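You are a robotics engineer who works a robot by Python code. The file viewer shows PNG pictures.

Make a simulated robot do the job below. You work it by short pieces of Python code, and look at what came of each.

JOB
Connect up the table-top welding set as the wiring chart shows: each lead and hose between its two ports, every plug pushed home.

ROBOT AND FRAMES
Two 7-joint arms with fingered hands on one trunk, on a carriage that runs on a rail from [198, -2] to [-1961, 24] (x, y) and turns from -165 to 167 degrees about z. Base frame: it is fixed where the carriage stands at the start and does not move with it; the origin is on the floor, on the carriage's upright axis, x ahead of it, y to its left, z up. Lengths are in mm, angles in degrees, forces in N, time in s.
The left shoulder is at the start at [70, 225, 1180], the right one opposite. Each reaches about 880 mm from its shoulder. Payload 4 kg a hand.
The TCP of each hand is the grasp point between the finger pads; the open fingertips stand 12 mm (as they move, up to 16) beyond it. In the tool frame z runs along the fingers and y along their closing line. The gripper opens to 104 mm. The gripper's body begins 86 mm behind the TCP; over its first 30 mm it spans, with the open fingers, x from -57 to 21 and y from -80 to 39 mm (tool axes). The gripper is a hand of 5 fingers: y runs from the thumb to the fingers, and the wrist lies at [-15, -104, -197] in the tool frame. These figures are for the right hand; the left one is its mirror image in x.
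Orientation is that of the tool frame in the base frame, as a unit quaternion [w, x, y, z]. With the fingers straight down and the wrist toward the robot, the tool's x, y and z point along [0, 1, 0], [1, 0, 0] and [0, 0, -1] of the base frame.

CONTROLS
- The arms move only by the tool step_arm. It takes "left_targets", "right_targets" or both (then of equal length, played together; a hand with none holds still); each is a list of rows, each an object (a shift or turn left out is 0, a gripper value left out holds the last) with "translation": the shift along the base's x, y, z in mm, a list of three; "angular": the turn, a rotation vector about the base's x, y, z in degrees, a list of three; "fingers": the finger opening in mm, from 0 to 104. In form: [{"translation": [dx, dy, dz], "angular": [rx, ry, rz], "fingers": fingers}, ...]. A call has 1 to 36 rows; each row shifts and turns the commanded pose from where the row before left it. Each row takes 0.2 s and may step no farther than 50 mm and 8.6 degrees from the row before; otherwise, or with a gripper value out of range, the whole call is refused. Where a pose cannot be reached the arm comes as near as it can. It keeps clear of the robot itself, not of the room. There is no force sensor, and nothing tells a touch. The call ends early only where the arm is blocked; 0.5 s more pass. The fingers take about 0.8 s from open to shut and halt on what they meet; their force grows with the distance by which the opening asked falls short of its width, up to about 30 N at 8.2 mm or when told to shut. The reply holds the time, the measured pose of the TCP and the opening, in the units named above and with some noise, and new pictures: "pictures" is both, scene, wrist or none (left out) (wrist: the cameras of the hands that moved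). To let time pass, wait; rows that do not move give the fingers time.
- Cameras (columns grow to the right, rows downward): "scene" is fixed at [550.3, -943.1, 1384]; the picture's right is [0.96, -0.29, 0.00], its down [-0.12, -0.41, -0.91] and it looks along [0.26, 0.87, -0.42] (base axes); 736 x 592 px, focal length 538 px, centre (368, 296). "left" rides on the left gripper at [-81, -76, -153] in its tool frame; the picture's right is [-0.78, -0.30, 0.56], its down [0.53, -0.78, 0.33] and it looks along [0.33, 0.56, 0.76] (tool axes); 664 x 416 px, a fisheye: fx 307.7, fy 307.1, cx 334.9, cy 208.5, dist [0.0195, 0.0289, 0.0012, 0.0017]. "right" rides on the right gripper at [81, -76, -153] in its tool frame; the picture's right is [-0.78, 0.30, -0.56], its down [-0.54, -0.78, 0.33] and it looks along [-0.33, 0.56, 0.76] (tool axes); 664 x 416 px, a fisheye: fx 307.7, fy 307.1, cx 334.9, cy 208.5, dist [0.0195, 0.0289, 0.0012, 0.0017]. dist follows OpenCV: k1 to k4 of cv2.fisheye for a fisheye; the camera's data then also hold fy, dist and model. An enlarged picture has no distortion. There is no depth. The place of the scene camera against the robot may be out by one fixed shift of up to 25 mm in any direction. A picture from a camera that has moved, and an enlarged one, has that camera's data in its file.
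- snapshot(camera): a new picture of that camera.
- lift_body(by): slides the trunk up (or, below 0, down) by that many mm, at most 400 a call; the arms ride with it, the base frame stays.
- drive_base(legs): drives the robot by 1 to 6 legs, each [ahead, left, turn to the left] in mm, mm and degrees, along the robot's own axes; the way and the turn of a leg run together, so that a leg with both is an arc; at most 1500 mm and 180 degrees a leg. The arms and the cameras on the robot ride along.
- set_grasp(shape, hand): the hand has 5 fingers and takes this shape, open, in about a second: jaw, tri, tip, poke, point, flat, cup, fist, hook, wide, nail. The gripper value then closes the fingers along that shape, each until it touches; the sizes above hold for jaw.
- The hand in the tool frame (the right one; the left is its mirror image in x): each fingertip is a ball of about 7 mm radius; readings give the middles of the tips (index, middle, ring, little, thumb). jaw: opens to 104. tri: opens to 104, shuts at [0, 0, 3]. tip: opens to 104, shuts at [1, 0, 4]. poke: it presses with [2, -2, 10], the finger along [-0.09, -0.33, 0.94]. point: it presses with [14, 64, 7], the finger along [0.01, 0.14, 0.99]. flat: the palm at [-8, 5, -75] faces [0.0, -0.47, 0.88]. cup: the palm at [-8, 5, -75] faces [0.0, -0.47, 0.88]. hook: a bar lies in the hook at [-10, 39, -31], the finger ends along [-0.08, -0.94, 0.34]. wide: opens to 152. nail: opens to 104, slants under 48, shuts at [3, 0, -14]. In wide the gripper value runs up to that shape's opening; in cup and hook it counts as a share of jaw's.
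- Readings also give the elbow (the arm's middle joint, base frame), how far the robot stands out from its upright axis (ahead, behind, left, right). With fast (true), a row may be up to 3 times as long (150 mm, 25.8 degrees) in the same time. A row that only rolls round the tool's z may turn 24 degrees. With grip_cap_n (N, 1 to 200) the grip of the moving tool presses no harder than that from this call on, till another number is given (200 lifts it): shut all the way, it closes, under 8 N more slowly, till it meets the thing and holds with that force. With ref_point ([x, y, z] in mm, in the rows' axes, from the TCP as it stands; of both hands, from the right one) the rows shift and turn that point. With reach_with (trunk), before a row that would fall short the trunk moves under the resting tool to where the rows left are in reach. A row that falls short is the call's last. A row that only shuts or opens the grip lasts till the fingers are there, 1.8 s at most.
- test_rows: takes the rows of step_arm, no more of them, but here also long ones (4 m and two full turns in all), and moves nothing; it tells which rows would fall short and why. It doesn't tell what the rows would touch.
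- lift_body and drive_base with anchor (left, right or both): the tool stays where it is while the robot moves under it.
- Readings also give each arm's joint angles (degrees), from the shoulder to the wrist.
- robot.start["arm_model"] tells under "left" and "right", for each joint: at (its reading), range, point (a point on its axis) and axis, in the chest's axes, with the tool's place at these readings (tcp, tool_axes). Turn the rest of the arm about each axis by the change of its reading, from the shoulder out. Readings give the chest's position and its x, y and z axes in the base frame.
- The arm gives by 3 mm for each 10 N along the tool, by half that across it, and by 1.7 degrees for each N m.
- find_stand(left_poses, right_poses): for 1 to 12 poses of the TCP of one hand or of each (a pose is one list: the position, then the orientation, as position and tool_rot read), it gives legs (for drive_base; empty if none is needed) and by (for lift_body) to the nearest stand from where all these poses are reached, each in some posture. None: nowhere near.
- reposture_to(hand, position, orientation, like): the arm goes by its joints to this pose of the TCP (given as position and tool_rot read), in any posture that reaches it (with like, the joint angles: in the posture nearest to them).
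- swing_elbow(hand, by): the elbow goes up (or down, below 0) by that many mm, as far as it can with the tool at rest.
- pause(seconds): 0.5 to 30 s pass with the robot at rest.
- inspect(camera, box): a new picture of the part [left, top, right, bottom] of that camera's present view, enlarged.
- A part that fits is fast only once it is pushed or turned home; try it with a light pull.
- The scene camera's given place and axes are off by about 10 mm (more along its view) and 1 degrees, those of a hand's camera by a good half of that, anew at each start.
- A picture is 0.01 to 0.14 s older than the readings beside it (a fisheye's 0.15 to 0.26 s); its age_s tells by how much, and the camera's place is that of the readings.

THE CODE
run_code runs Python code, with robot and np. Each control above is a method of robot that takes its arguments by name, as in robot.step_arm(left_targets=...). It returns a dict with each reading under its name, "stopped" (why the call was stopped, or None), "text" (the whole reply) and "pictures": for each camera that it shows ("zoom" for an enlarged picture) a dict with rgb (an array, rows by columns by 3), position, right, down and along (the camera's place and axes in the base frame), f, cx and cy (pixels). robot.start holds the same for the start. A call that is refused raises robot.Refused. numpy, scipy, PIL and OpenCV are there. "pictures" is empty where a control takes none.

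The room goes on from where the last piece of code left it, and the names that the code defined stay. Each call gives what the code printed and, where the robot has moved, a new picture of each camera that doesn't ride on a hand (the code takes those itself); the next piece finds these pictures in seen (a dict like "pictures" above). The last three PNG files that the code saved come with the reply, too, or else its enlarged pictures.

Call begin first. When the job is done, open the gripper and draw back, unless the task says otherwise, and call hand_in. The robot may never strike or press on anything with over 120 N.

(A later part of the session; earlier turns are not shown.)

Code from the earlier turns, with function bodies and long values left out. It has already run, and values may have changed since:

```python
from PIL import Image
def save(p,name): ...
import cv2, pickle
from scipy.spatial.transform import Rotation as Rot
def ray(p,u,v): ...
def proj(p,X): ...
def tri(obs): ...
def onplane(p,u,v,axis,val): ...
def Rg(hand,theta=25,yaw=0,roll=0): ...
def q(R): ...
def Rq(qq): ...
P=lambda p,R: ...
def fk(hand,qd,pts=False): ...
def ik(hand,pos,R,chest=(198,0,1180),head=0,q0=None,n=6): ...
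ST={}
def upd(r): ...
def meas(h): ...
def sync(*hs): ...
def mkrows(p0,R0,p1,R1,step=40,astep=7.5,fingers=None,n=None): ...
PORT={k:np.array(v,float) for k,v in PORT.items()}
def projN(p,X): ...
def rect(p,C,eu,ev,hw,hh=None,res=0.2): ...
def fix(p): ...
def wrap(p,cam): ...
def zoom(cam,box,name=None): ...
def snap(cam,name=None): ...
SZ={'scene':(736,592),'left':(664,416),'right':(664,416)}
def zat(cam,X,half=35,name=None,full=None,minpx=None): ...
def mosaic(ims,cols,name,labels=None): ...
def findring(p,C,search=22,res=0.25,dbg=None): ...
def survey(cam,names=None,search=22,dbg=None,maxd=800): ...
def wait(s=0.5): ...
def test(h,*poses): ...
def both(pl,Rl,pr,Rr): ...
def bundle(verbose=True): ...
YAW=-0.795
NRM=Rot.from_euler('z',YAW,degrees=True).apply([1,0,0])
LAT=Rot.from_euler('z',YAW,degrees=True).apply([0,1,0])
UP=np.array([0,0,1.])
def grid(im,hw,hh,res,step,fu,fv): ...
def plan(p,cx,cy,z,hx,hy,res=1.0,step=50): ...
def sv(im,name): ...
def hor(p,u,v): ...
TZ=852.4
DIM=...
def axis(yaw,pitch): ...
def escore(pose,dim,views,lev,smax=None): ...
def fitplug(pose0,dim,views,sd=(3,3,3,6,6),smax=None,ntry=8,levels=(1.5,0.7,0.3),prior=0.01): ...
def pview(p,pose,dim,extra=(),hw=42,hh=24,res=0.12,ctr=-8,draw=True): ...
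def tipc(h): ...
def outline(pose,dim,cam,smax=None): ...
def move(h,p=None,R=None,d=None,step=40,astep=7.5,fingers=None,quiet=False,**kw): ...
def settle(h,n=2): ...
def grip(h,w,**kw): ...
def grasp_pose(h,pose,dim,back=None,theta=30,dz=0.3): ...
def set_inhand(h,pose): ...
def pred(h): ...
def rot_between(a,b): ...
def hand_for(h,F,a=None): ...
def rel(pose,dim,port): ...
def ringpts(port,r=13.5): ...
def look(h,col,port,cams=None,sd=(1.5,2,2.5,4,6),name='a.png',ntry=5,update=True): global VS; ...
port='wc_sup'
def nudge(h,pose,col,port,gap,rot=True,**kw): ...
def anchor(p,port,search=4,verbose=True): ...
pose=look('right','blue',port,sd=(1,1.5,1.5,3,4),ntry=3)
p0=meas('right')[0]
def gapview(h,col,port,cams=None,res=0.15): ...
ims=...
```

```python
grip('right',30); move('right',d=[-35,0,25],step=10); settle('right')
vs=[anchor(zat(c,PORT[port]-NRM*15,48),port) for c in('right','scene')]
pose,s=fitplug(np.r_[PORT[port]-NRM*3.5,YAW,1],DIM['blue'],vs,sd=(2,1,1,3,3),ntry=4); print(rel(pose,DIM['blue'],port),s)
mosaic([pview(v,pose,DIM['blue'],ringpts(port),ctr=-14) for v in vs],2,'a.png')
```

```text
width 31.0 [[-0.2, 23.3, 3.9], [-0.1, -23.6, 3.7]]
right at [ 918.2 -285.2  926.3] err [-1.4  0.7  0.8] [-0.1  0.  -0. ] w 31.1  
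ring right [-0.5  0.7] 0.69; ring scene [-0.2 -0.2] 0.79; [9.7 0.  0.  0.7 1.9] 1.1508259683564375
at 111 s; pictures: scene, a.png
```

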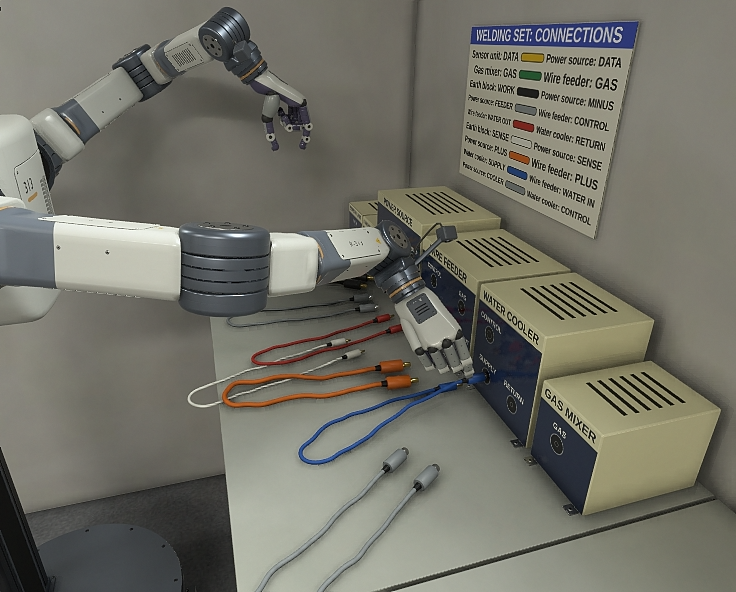

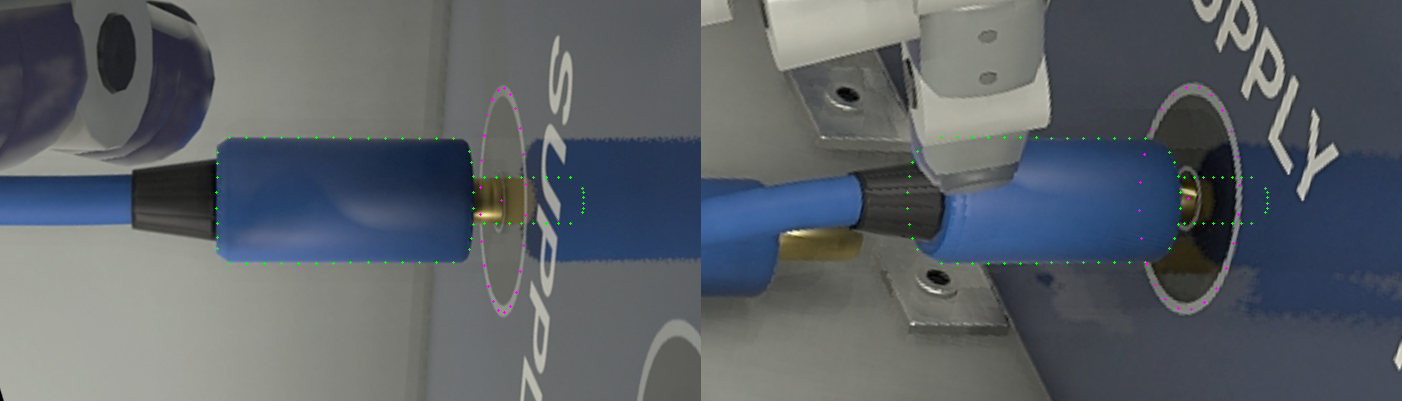

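```python
def behind(h,port,col,gap,theta=30,dz=-0.5,clear=8.0):
    R=Rg(h,theta,YAW); G=PORT[port]-NRM*(gap+DIM[col][1]+clear)+[0,0,dz]; return G-R.apply([0,0,3.2]),R
pb,R=behind('right',port,'blue',4.2)
move('right',pb+[0,0,15],R,fingers=22); settle('right'); move('right',pb,R,step=8); settle('right'); print(meas('right')[0]-pb)
grip('right',6,grip_cap_n=10); p0=settle('right')[0]; ims=gapview('right','blue',port)
for d in (5,4):
    move('right',d=NRM*d,step=2,quiet=True); wait(); print(meas('right')[0]-p0,ST['right_width'],np.array(ST['right_fingertips'])[[0,4]].tolist())
    ims+=gapview('right','blue',port)
mosaic(ims,2,'a.png')
```

```text
right at [ 921.  -287.   913.9] err [ 0.3 -1.2 -0.8] [-0.1  0.1 -0.3] w 19.8  
right at [ 921.7 -285.5  901.1] err [1.  0.3 1.4] [-0.1  0.2  0.2] w 20.2  
[0.8 0.3 1.2]
width 7.2 [[0.9, 8.4, 3.2], [0.1, -7.5, 2.1]]
[ 2.  -0.1 -1.6] 2.8 [[1.1, 8.8, 5.3], [-1.1, -8.8, 2.6]]
[ 5.7 -0.6  0.5] 2.8 [[0.8, 10.2, 5.3], [-1.6, -9.0, 3.6]]
at 120 s; pictures: scene, a.png
```

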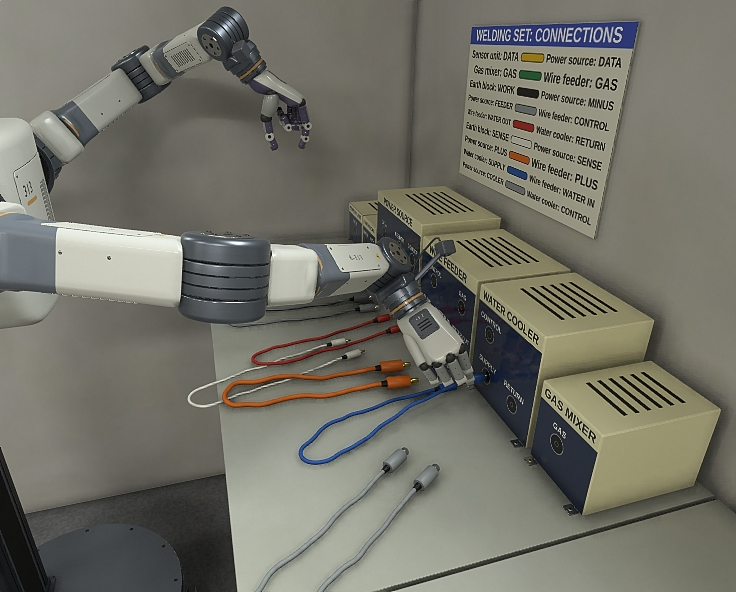

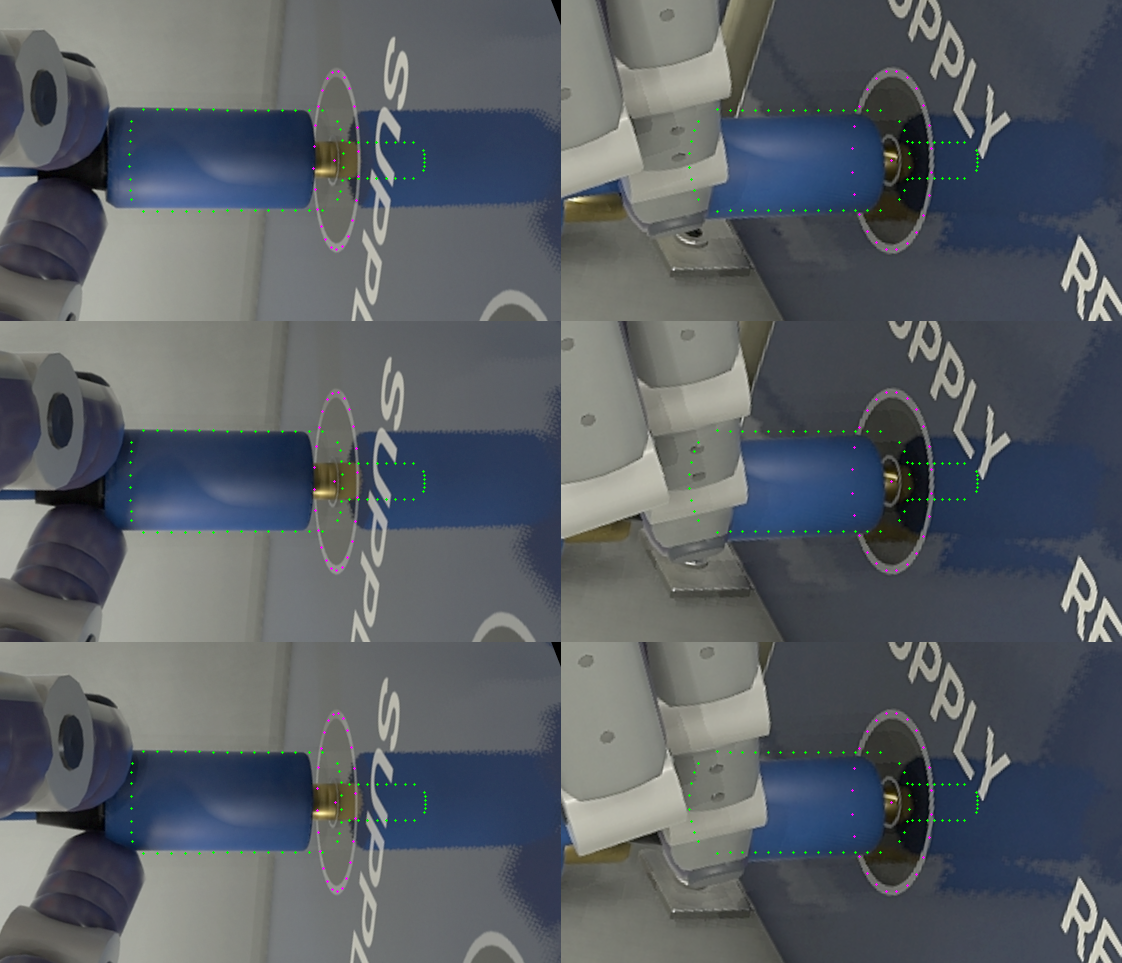

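```python
move('right',d=-NRM*5,step=3,quiet=True); grip('right',28)
pb,R=behind('right',port,'blue',4.2,clear=-11,dz=-1); settle('right'); move('right',pb,R,step=8); settle('right')
grip('right',0,grip_cap_n=8); p0=settle('right')[0]; ims=gapview('right','blue',port)
for d in (-1.5,-1.5):
    move('right',d=NRM*d,step=2,quiet=True); print(settle('right')[0]-p0,ST['right_width'],np.array(ST['right_fingertips'])[[0,4]].tolist())
    ims+=gapview('right','blue',port)
mosaic(ims,2,'a.png')
```

```text
width 29.4 [[-0.1, 21.6, 3.5], [-0.3, -22.0, 3.1]]
right at [ 941.  -286.2  899.1] err [ 1.3 -0.1 -0.1] [-0.1  0.1  0.2] w 29.6  
width 13.2 [[1.6, 12.5, 3.8], [-0.2, -13.2, 2.0]]
[-0.2  0.1 -0.2] 12.0 [[1.5, 12.5, 4.6], [0.7, -13.0, 2.0]]
[ 1.3  0.4 -1.3] 12.1 [[1.5, 12.5, 4.6], [0.7, -13.0, 2.0]]
at 130 s; pictures: scene, a.png
```

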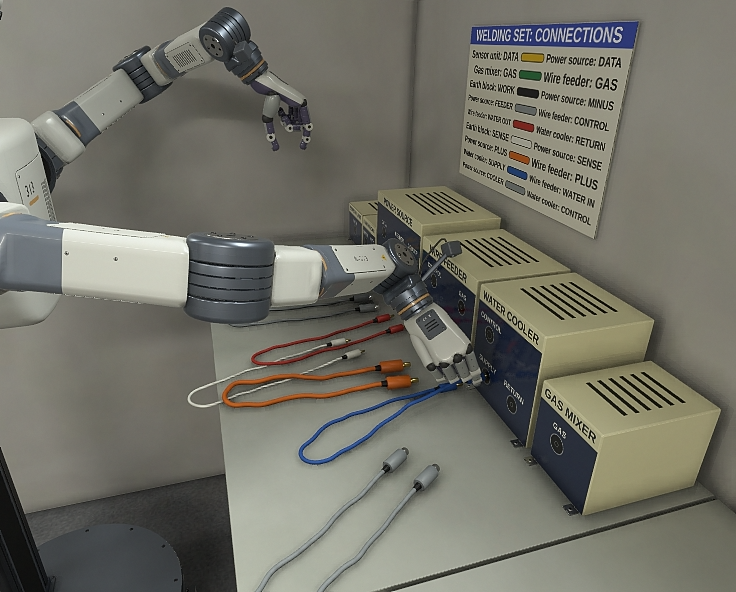

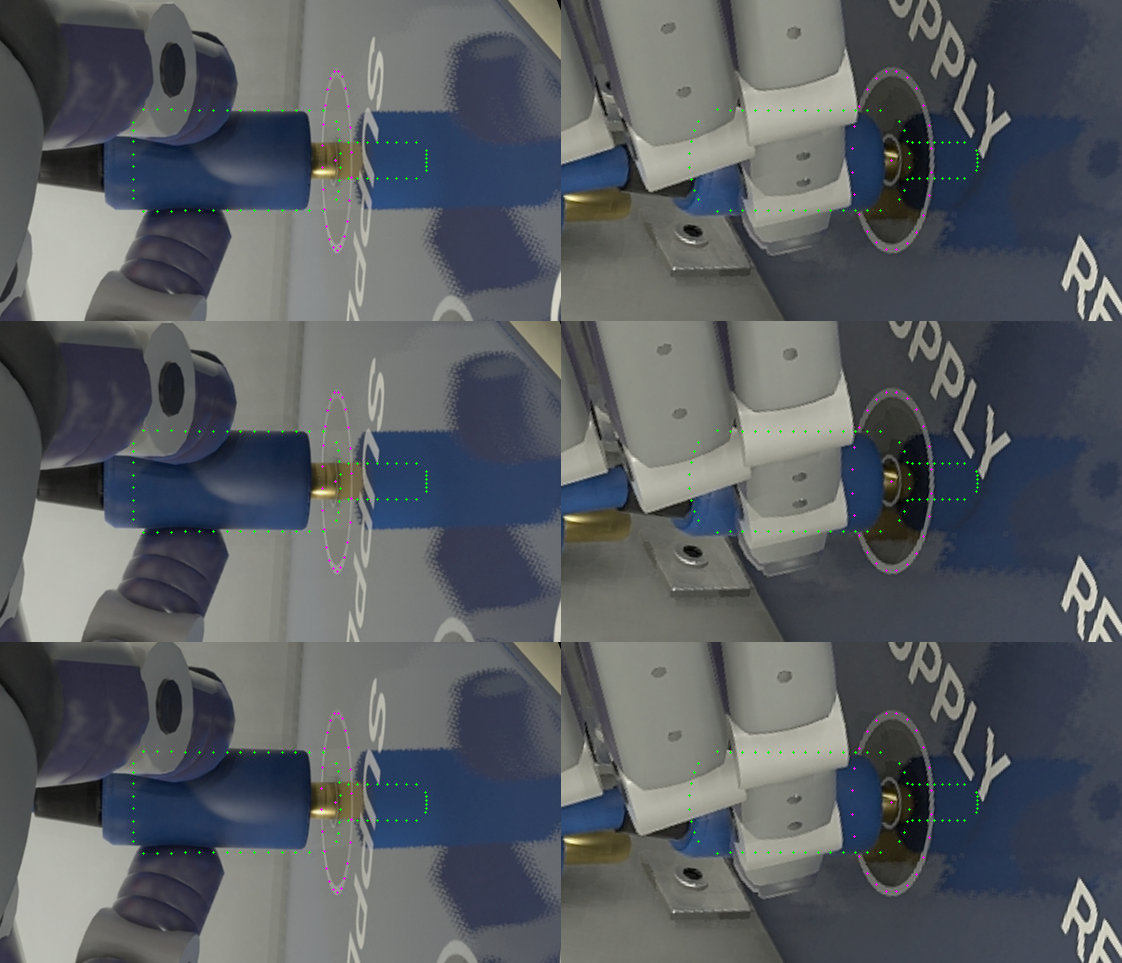

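```python
move('right',d=NRM*3,step=2,quiet=True); grip('right',24)
pb,R=behind('right',port,'blue',4.2,dz=-1.0); settle('right'); move('right',pb,R,step=8); settle('right'); print(meas('right')[0]-pb)
grip('right',3,grip_cap_n=30); p0=settle('right')[0]; ims=gapview('right','blue',port)
for d in (7,3,3):
    move('right',d=NRM*d,step=2,quiet=True); wait(); print(meas('right')[0]-p0,ST['right_width'],np.array(ST['right_fingertips'])[[0,4]].tolist())
    ims+=gapview('right','blue',port)
mosaic(ims,2,'a.png')
```

```text
width 24.2 [[-0.6, 19.7, 3.7], [-0.3, -18.9, 1.8]]
right at [ 921.4 -283.9  899.3] err [0.7 1.9 0.1] [ 0.2 -0.5 -0.1] w 24.7  
[0.6 2.  0.1]
width 6.4 [[1.8, 7.4, 4.0], [1.1, -10.0, 2.3]]
[ 3.9 -1.  -0.5] 6.9 [[1.6, 8.1, 3.7], [-2.4, -10.1, 2.7]]
[ 5.  -1.5  1.1] 7.0 [[1.6, 8.1, 3.7], [-2.4, -10.1, 2.7]]
[ 6.6 -0.3  0.1] 7.1 [[1.4, 10.0, 4.6], [-2.4, -10.1, 2.7]]
at 142 s; pictures: scene, a.png
```

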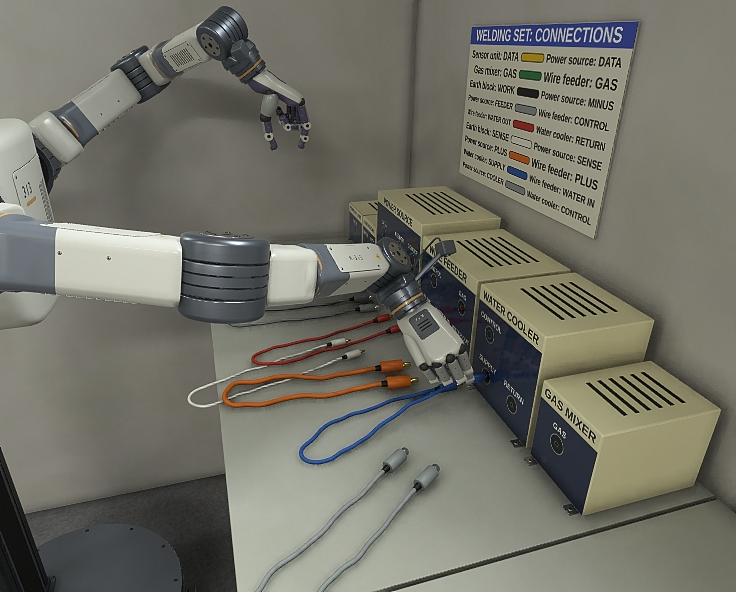

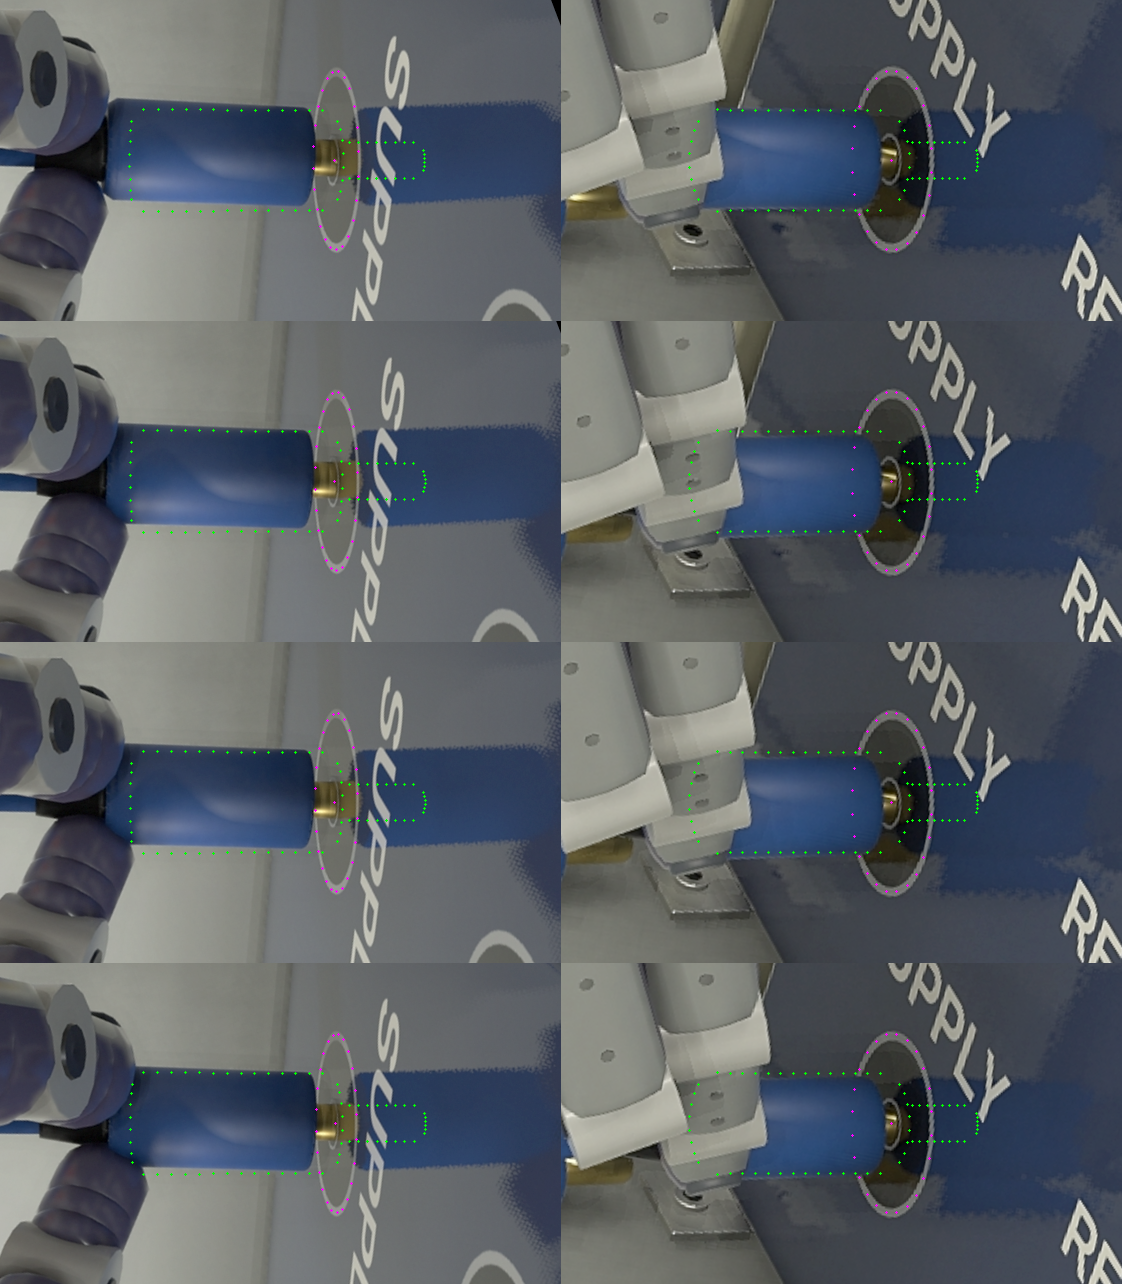

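```python
print(np.degrees((meas('right')[1]*R.inv()).as_rotvec()))
rows=[{'translation':t} for t in ([0,-1.5,0],[0,-1.5,0],[0,0,1.5],[0,0,-3],[0,1.5,0],[0,0,3],[0,0,-1.5],[0,0,0])]
upd(robot.step_arm(right_targets=rows,pictures='none')); print(settle('right')[0]-p0,ST['right_width'])
ims=gapview('right','blue',port)
move('right',d=-NRM*10,step=3,quiet=True); grip('right',28); move('right',d=[-5,0,25],step=10); settle('right')
def seated(h,col,port,cams=None,gap=4,name='a.png'):
    vs=[anchor(zat(c,PORT[port]-NRM*15,48),port) for c in(cams or(h,'scene'))]
    pose,s=fitplug(np.r_[PORT[port]-NRM*gap,YAW,1],DIM[col],vs,sd=(2.5,0.7,0.7,3,3),ntry=4); r=rel(pose,DIM[col],port); print('depth',r,'gap %.1f'%(DIM[col][3]-r[0]),round(s,2))
    ims=[pview(v,pose,DIM[col],ringpts(port),ctr=-14) for v in vs]
    if name: mosaic(ims,2,name)
    return pose,ims
mosaic(ims,2,'b.png'); seated('right','blue',port);
```

```text
[ 0.2 -0.  -0.3]
[11.1 -2.1  2.6] 7.2
width 27.9 [[0.5, 20.9, 4.0], [-0.6, -22.1, 3.5]]
right at [ 918.8 -286.4  924.2] err [-1.4  1.  -0.8] [0. 0. 0.] w 28.2  
ring right [-1.1 -0.2] 0.7; ring scene [-0.2 -0.3] 0.78; depth [10.3 -0.1  0.1 -0.3  2. ] gap 3.7 1.09
at 149 s; pictures: scene, b.png, a.png
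```

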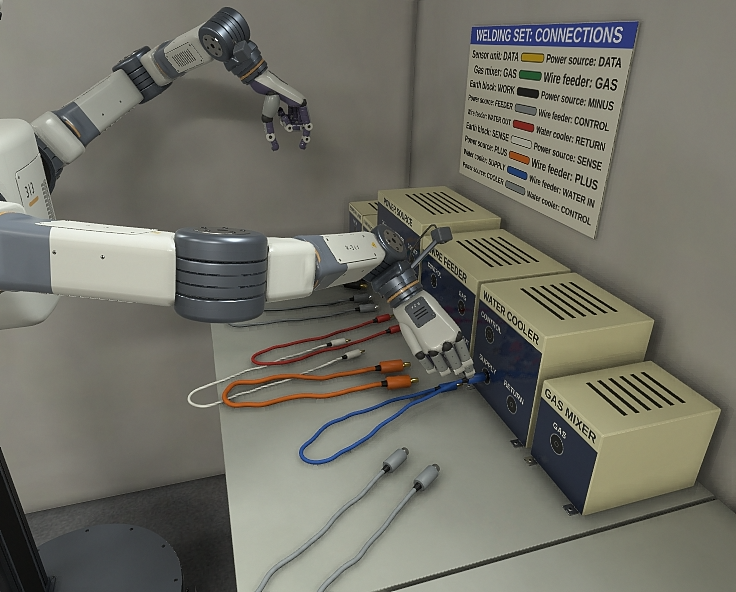

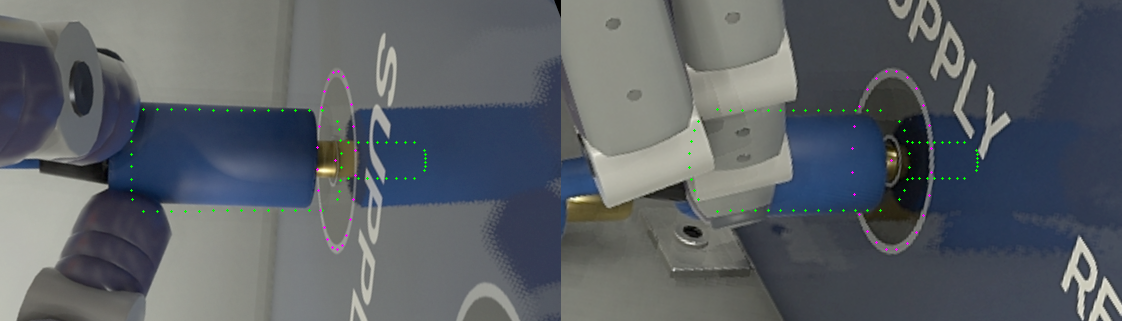

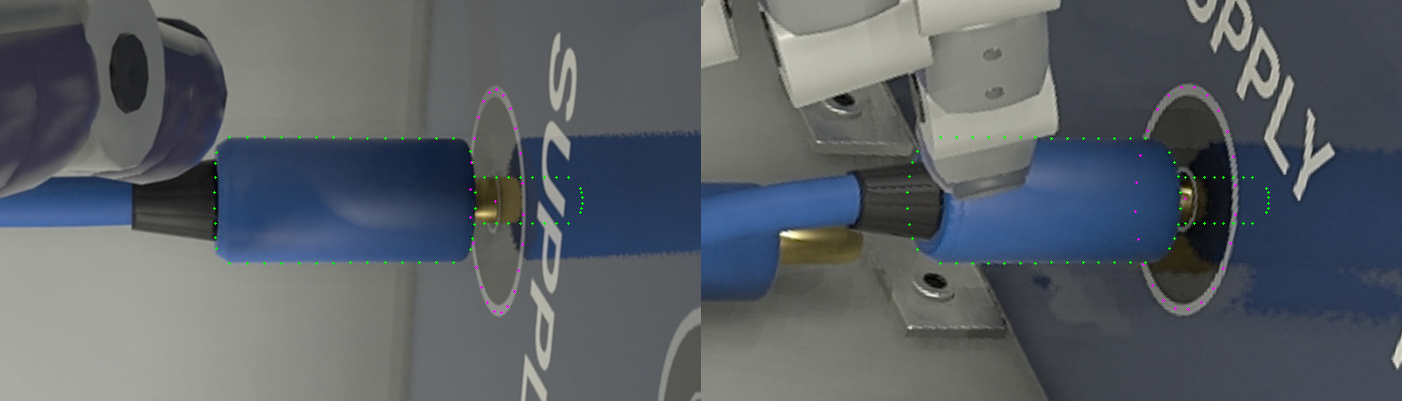

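```python
pb,R=behind('right',port,'blue',3.7,clear=-8,dz=-1.2); move('right',pb+[0,0,8],R,step=8); settle('right',3); move('right',pb,R,step=8); print(settle('right',3)[0]-pb)
grip('right',0,grip_cap_n=14); p0=settle('right')[0]; ims=gapview('right','blue',port)
move('right',d=NRM*5+[0,0,-0.7],step=2,quiet=True); print(settle('right')[0]-p0,ST['right_width']); ims+=gapview('right','blue',port)
def twist(h,port,angs,push=0):
    p,R=meas(h); ref=PORT[port]-p; ref=ref-NRM*(ref@NRM); ref=[0,0,-3.0]
    rows=[{'angular':(NRM*a).tolist(),'translation':(NRM*push).tolist()} for a in angs]
    return upd(robot.step_arm(**{h+'_targets':rows},ref_point=ref,pictures='none'))
for k in range(2):
    twist('right',port,[4,4,-4,-4,-4,-4,4,4]); print(settle('right')[0]-p0,ST['right_width']); ims+=gapview('right','blue',port)
mosaic(ims,2,'a.png')
```

```text
right at [ 937.7 -286.7  907.3] err [ 0.5 -0.6  0.3] [-0.  -0.3 -0. ] w 28.2  
right at [ 936.8 -286.9  898.3] err [-0.4 -0.8 -0.7] [ 0.1  0.3 -0. ] w 28.2  
[-0.5 -1.1 -0.7]
width 10.5 [[1.2, 11.6, 4.7], [1.1, -12.3, 2.8]]
[ 1.5 -0.7 -0.5] 10.5
[ 3.7  1.6 -0.9] 10.5
[5.2 1.2 0.2] 10.4
at 165 s; pictures: scene, a.png
```

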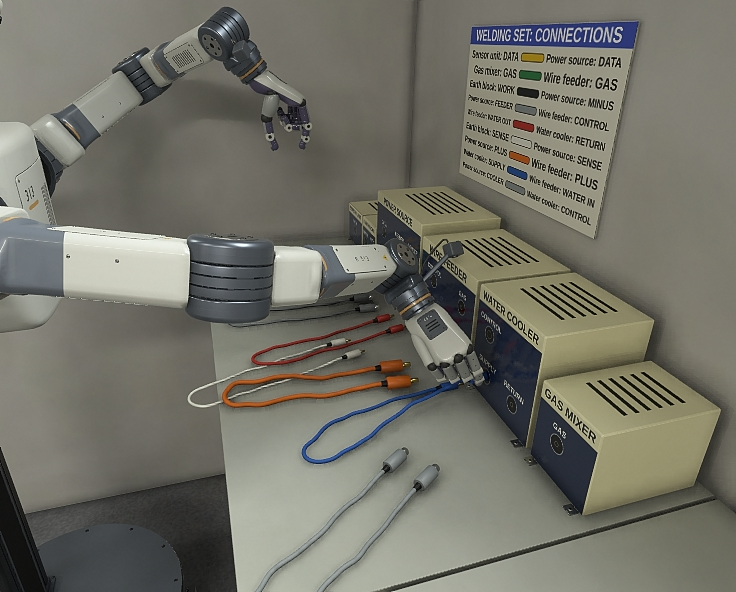

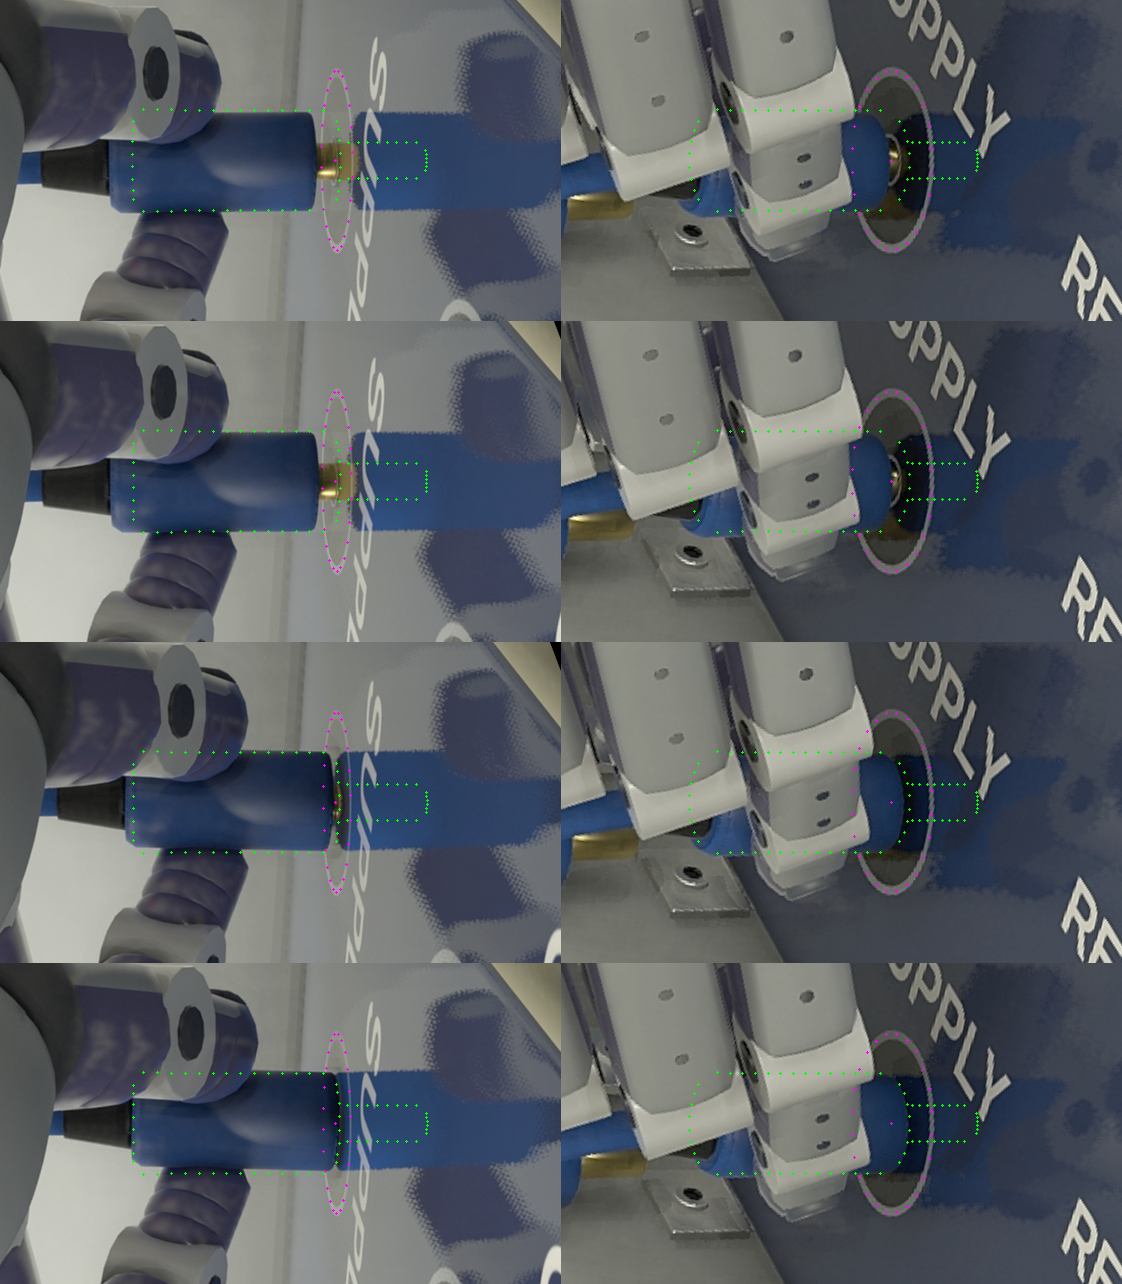

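```python
move('right',d=NRM*3,step=2,quiet=True); twist('right',port,[4,4,-4,-4,-4,-4,4,4]); print(settle('right')[0]-p0,ST['right_width']); ims=gapview('right','blue',port)
move('right',d=-NRM*2.5,step=2,quiet=True); grip('right',30); move('right',d=[-22,0,25],step=10); settle('right')
pose,im2=seated('right','blue',port,gap=0.5,name=None); mosaic(ims+im2,2,'a.png')
```

```text
[7.  1.  0.5] 10.4
width 28.7 [[0.1, 22.6, 3.9], [1.4, -22.7, 2.7]]
right at [ 920.2 -284.3  922.4] err [-0.3 -0.5  0.3] [0. 0. 0.] w 28.7  
ring right [-0.3 -0.5] 0.66; ring scene [-0.2 -0.3] 0.78; depth [13.9 -0.2  0.7 -0.5  2.7] gap 0.1 0.98
at 174 s; pictures: scene, a.png
```

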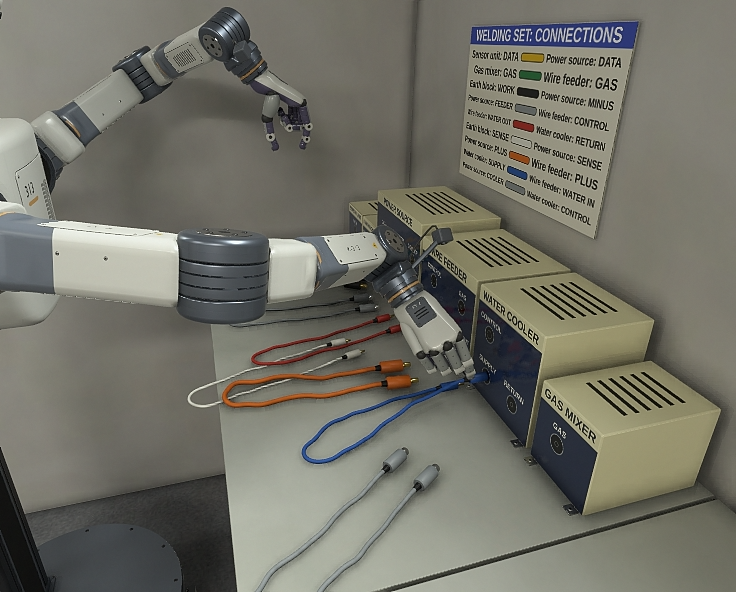

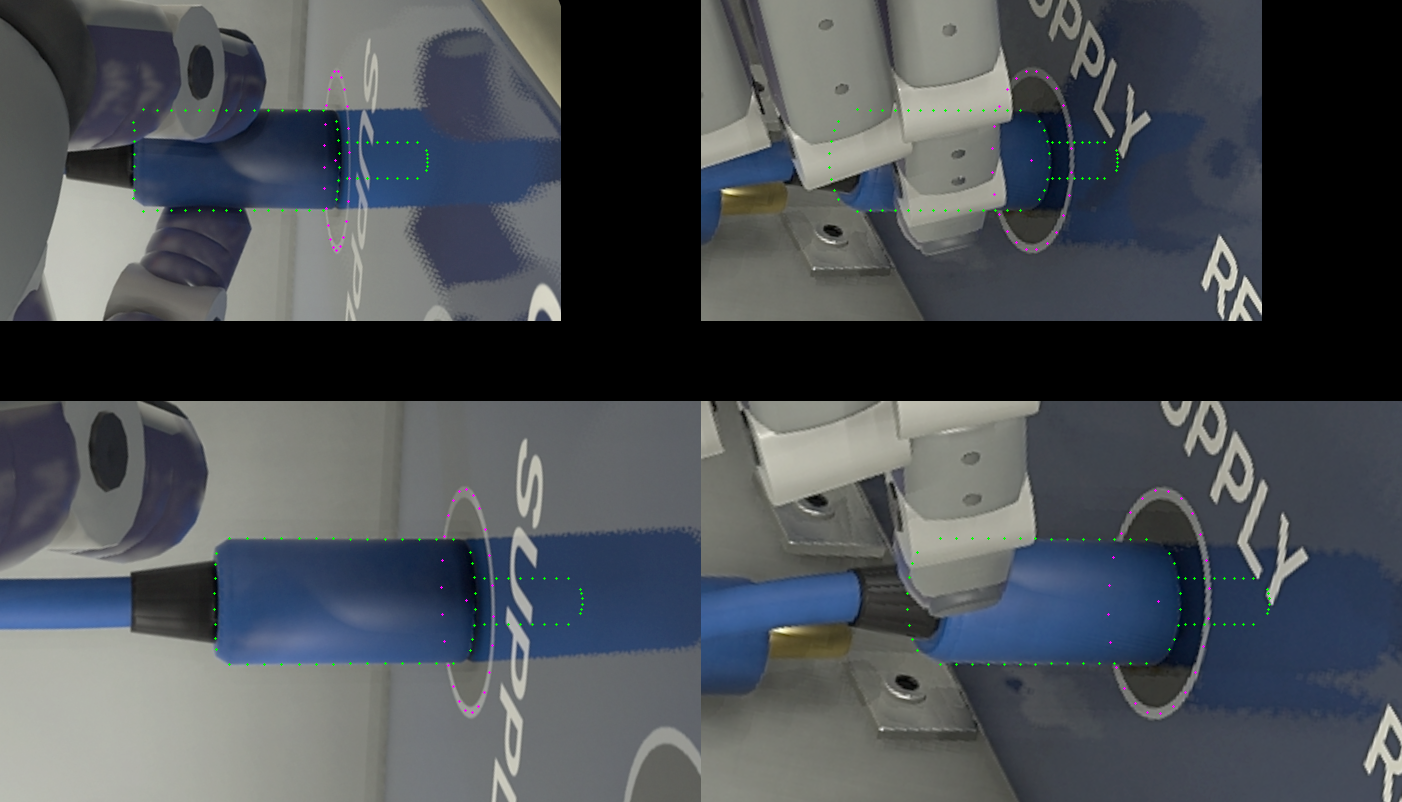

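```python
def planhi(cam,cx,cy,hx,hy,res=0.8,z=858,step=50):
    "plan view from tiled enlargements"
    full=snap(cam); im=rect(full,[cx,cy,z],[0,-1,0],[-1,0,0],hy,hx,res); 
    d=np.array([[cx+sx*hx,cy+sy*hy,z] for sx in(-1,0,1) for sy in(-1,0,1)]); uv=projN(full,d); W,H=SZ[cam]
    lo=np.clip(uv.min(0),0,[W,H]); hi=np.clip(uv.max(0),0,[W,H]); T=200
    us=np.linspace(lo[0],hi[0],int(np.ceil((hi[0]-lo[0])/T))+1); vs=np.linspace(lo[1],hi[1],int(np.ceil((hi[1]-lo[1])/T))+1)
    for i in range(len(us)-1):
        for j in range(len(vs)-1):
            try: zp=zoom(cam,[max(us[i]-8,0),max(vs[j]-8,0),min(us[i+1]+8,W),min(vs[j+1]+8,H)])
            except robot.Refused: continue
            t=rect(zp,[cx,cy,z],[0,-1,0],[-1,0,0],hy,hx,res); m=cv2.erode((t.sum(-1)>0).astype(np.uint8),np.ones((5,5)))>0; im[m]=t[m]
    im=(255*(im/255.)**0.85).astype(np.uint8)
    return grid(im,hy,hx,res,step,lambda u:'%d'%round(cy-u),lambda v:'%d'%round(cx-v))
move('right',[860,-300,1000]); move('right',[740,-330,1100],Rg('right',0,80)); wait()
sv(planhi('right',750,-200,250,400,res=0.7),'a.png')
```

```text
right at [ 861.5 -302.  1001.7] err [ 1.5 -2.   1.7] [-0.  -0.1  0. ] w 28.5  
right at [ 740.3 -327.9 1098.7] err [ 0.3  2.1 -1.3] [-0.1  0.5 -0.1] w 28.5
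at 178 s; pictures: scene, a.png
```

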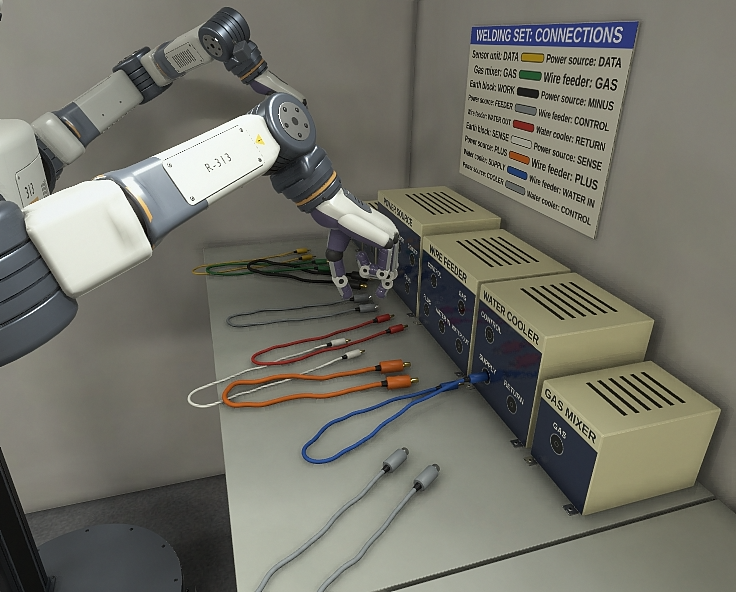

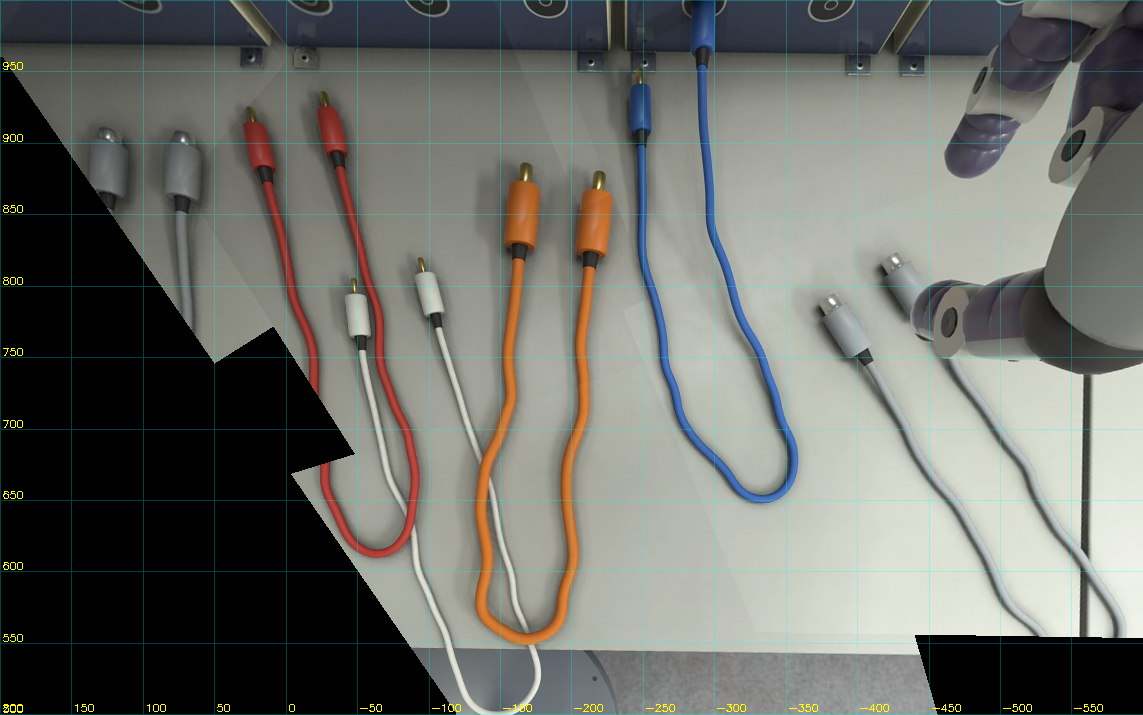

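```python
print(test('right',([800,-250,1050],Rg('right',30,10)),([890,-35,930],Rg('right',30,13)),([905,-31,863],Rg('right',30,13)),([800,-60,1100],Rg('right',30,13)),([780,-60,1350],Rg('right',30,13)),([780,-400,1350],Rg('right',30,0))))
print(test('right',([800,-250,1050],Rg('right',30,10)),([900,-37,900],Rg('right',30,0)),([950,-37,900],Rg('right',30,0))))
print(test('left',([800,250,1050],Rg('left',30,-10)),([900,73,900],Rg('left',30,0)),([950,73,900],Rg('left',30,0))))
print(test('left',([800,250,1050],Rg('left',30,-10)),([790,-45,950],Rg('left',30,5)),([775,-45,863],Rg('left',30,5))))
```

```text
every row is in reach
every row is in reach
every row is in reach
left hand would fall short: row 2, 3 (row 2: joint 6, 7 at its end (1 is at the shoulder); short by 78.0 mm and 4.0 degrees; another posture of the arm reaches the last pose; with reach_with the robot looks for a place from which the rows are in reach)
at 178 s; pictures: scene
```

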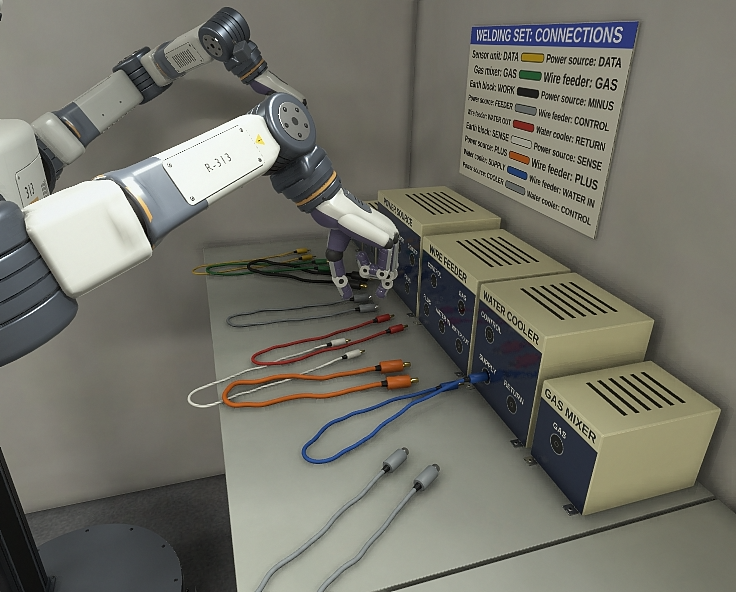

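```python
def hover(h,col,x,y,yaw,theta=30,z=None,pitch=0,sdz=0,cams=None,name='a.png',hyaw=None):
    "x,y: barrel front-face centre"
    dim=DIM[col]; p0=np.array([x,y,z or TZ+dim[0],yaw,pitch],float)
    pg,R=grasp_pose(h,p0,dim,theta=theta)
    if hyaw is not None: R=Rg(h,theta,hyaw)
    ok=move(h,pg-axis(yaw,0)*28+[0,0,60],R,fingers=2*dim[0]+15,quiet=True); settle(h)
    vs=[zat(c,p0[:3]-axis(yaw,0)*10,50) for c in(cams or[h])]
    pose,s=fitplug(p0,dim,vs,sd=(4,4,sdz,7,3 if sdz else 0),ntry=6,levels=(2.5,1.2,0.6,0.3)); print(col,pose,'score',round(s,2))
    mosaic([pview(v,pose,dim,hw=55,hh=40,res=0.16,ctr=-15) for v in vs],2,name); return pose
def pick(h,col,pose,theta=30,back=None,cap=10,lift=16,opening=None,hyaw=None,low=-1.0):
    dim=DIM[col]; a=axis(*pose[3:5]); G=np.array(pose[:3])-a*(back or dim[1]*0.6); R=Rg(h,theta,pose[3] if hyaw is None else hyaw)
    G[2]=G[2]+low
    if G[2]<TZ+8.3: G[2]=TZ+6.6
    pg=G-R.apply([0,0,3.2])
    if not move(h,pg+[0,0,22],R,fingers=opening,quiet=True): return False
    settle(h); move(h,pg+[0,0,6],R,step=10,quiet=True); settle(h,3); move(h,pg,R,step=6,quiet=True); print('at grasp, err',settle(h)[0]-pg)
    grip(h,2*dim[0]+5); grip(h,0,grip_cap_n=cap); settle(h,3); set_inhand(h,pose)
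    move(h,d=[0,0,lift],step=8,quiet=True); settle(h); print('lifted; width',ST[h+'_width'])
    return ST[h+'_width']>2*dim[0]-5.5
def held(h,col,cams=None,name='a.png',sd=None):
    p0=pred(h); cams=cams or[h]; vs=[zat(c,p0[:3],48) for c in cams]
    pose,s=fitplug(p0,DIM[col],vs,sd=sd or((2,2,0,5,0) if len(cams)==1 else(2,2,2,5,8)),ntry=4); print('held',pose-p0,pose[3:],'score',round(s,2),'w',ST[h+'_width'])
    ims=[pview(v,pose,DIM[col]) for v in vs]
    if name: mosaic(ims,2,name)
    set_inhand(h,pose); return ims
move('left',[790,330,1150],Rg('left',30)); print(ST['left_elbow'])
move('right',[800,-250,1050],Rg('right',30,10))
pose=hover('right','red',921,-26,13)
```

```text
left at [ 791.1  330.9 1150.4] err [1.1 0.9 0.4] [ 0.2 -0.  -0.2] w 38.9  
[469.0, 467.1, 1282.0]
right at [ 798.6 -249.7 1048.7] err [-1.4  0.3 -1.3] [-0.3  0.1  0.3] w 28.5  
red [919.2 -29.5 859.9  12.6   0. ] score 1.4
at 187 s; pictures: scene, a.png
```

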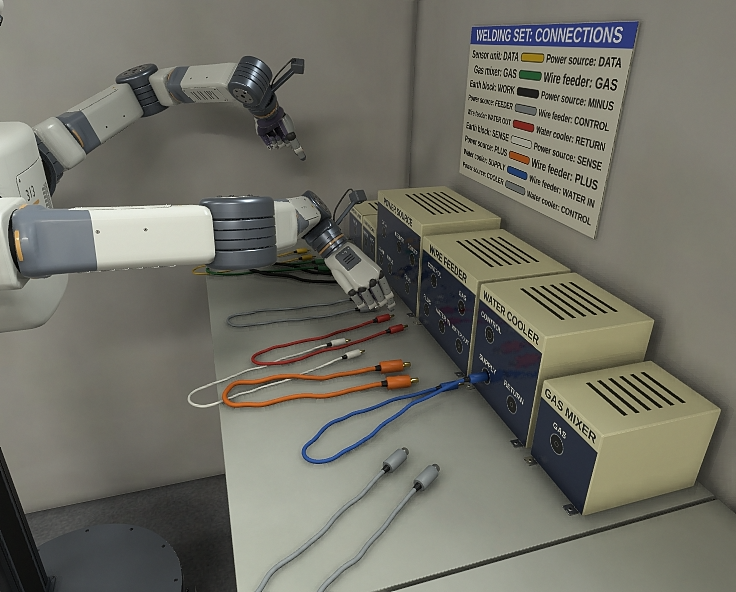

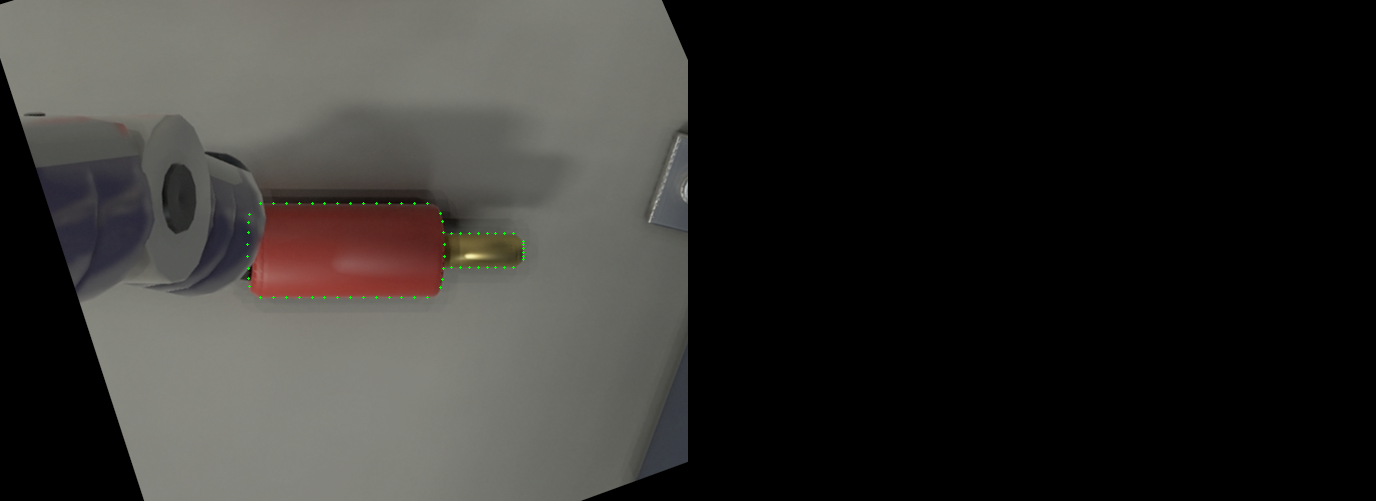

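```python
def mosaic(ims,cols,name,labels=None):
    cols=min(cols,len(ims)); h=max(i.shape[0] for i in ims); w=max(i.shape[1] for i in ims); rows=(len(ims)+cols-1)//cols
    M=np.zeros((rows*h,cols*w,3),np.uint8)
    for k,i in enumerate(ims):
        i=np.ascontiguousarray(i).copy()
        if labels: cv2.putText(i,str(labels[k]),(3,14),cv2.FONT_HERSHEY_SIMPLEX,0.45,(255,255,0),1)
        M[k//cols*h:k//cols*h+i.shape[0],k%cols*w:k%cols*w+i.shape[1]]=i
    Image.fromarray(M).save(name)
if pick('right','red',pose):
    ims=held('right','red',name=None)
    move('right',d=[-15,-3,80],step=15); wait(); a=zoom('scene',[170,170,490,430])['rgb']
    move('right',d=[-40,-10,90],step=15); wait(); b=zoom('scene',[170,170,490,430])['rgb']
    ims+=held('right','red',cams=['right','scene'],name=None); mosaic(ims,2,'a.png'); mosaic([a,b],2,'b.png')
```

```text
at grasp, err [-1.8 -2.1  0.9]
width 19.5 [[1.8, 11.4, 2.1], [1.0, -13.2, 2.1]]
width 17.1 [[0.2, 12.3, 3.2], [1.5, -12.0, 1.5]]
lifted; width 15.1
held [ 1.3 -2.   0.   0.9  0. ] [13.5 -0. ] score 1.26 w 15.1
right at [886.3 -38.2 956.5] err [ 1.4  0.5 -0.5] [ 0.1 -0.   0. ] w 15.1  
right at [ 846.1  -48.9 1047.2] err [-0.1 -0.8  1. ] [0. 0. 0.] w 15.8  
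held [-1.   0.7  2.7  1.1  8.1] [14.6  8.1] score 1.23 w 15.8
at 203 s; pictures: scene, a.png, b.png
```

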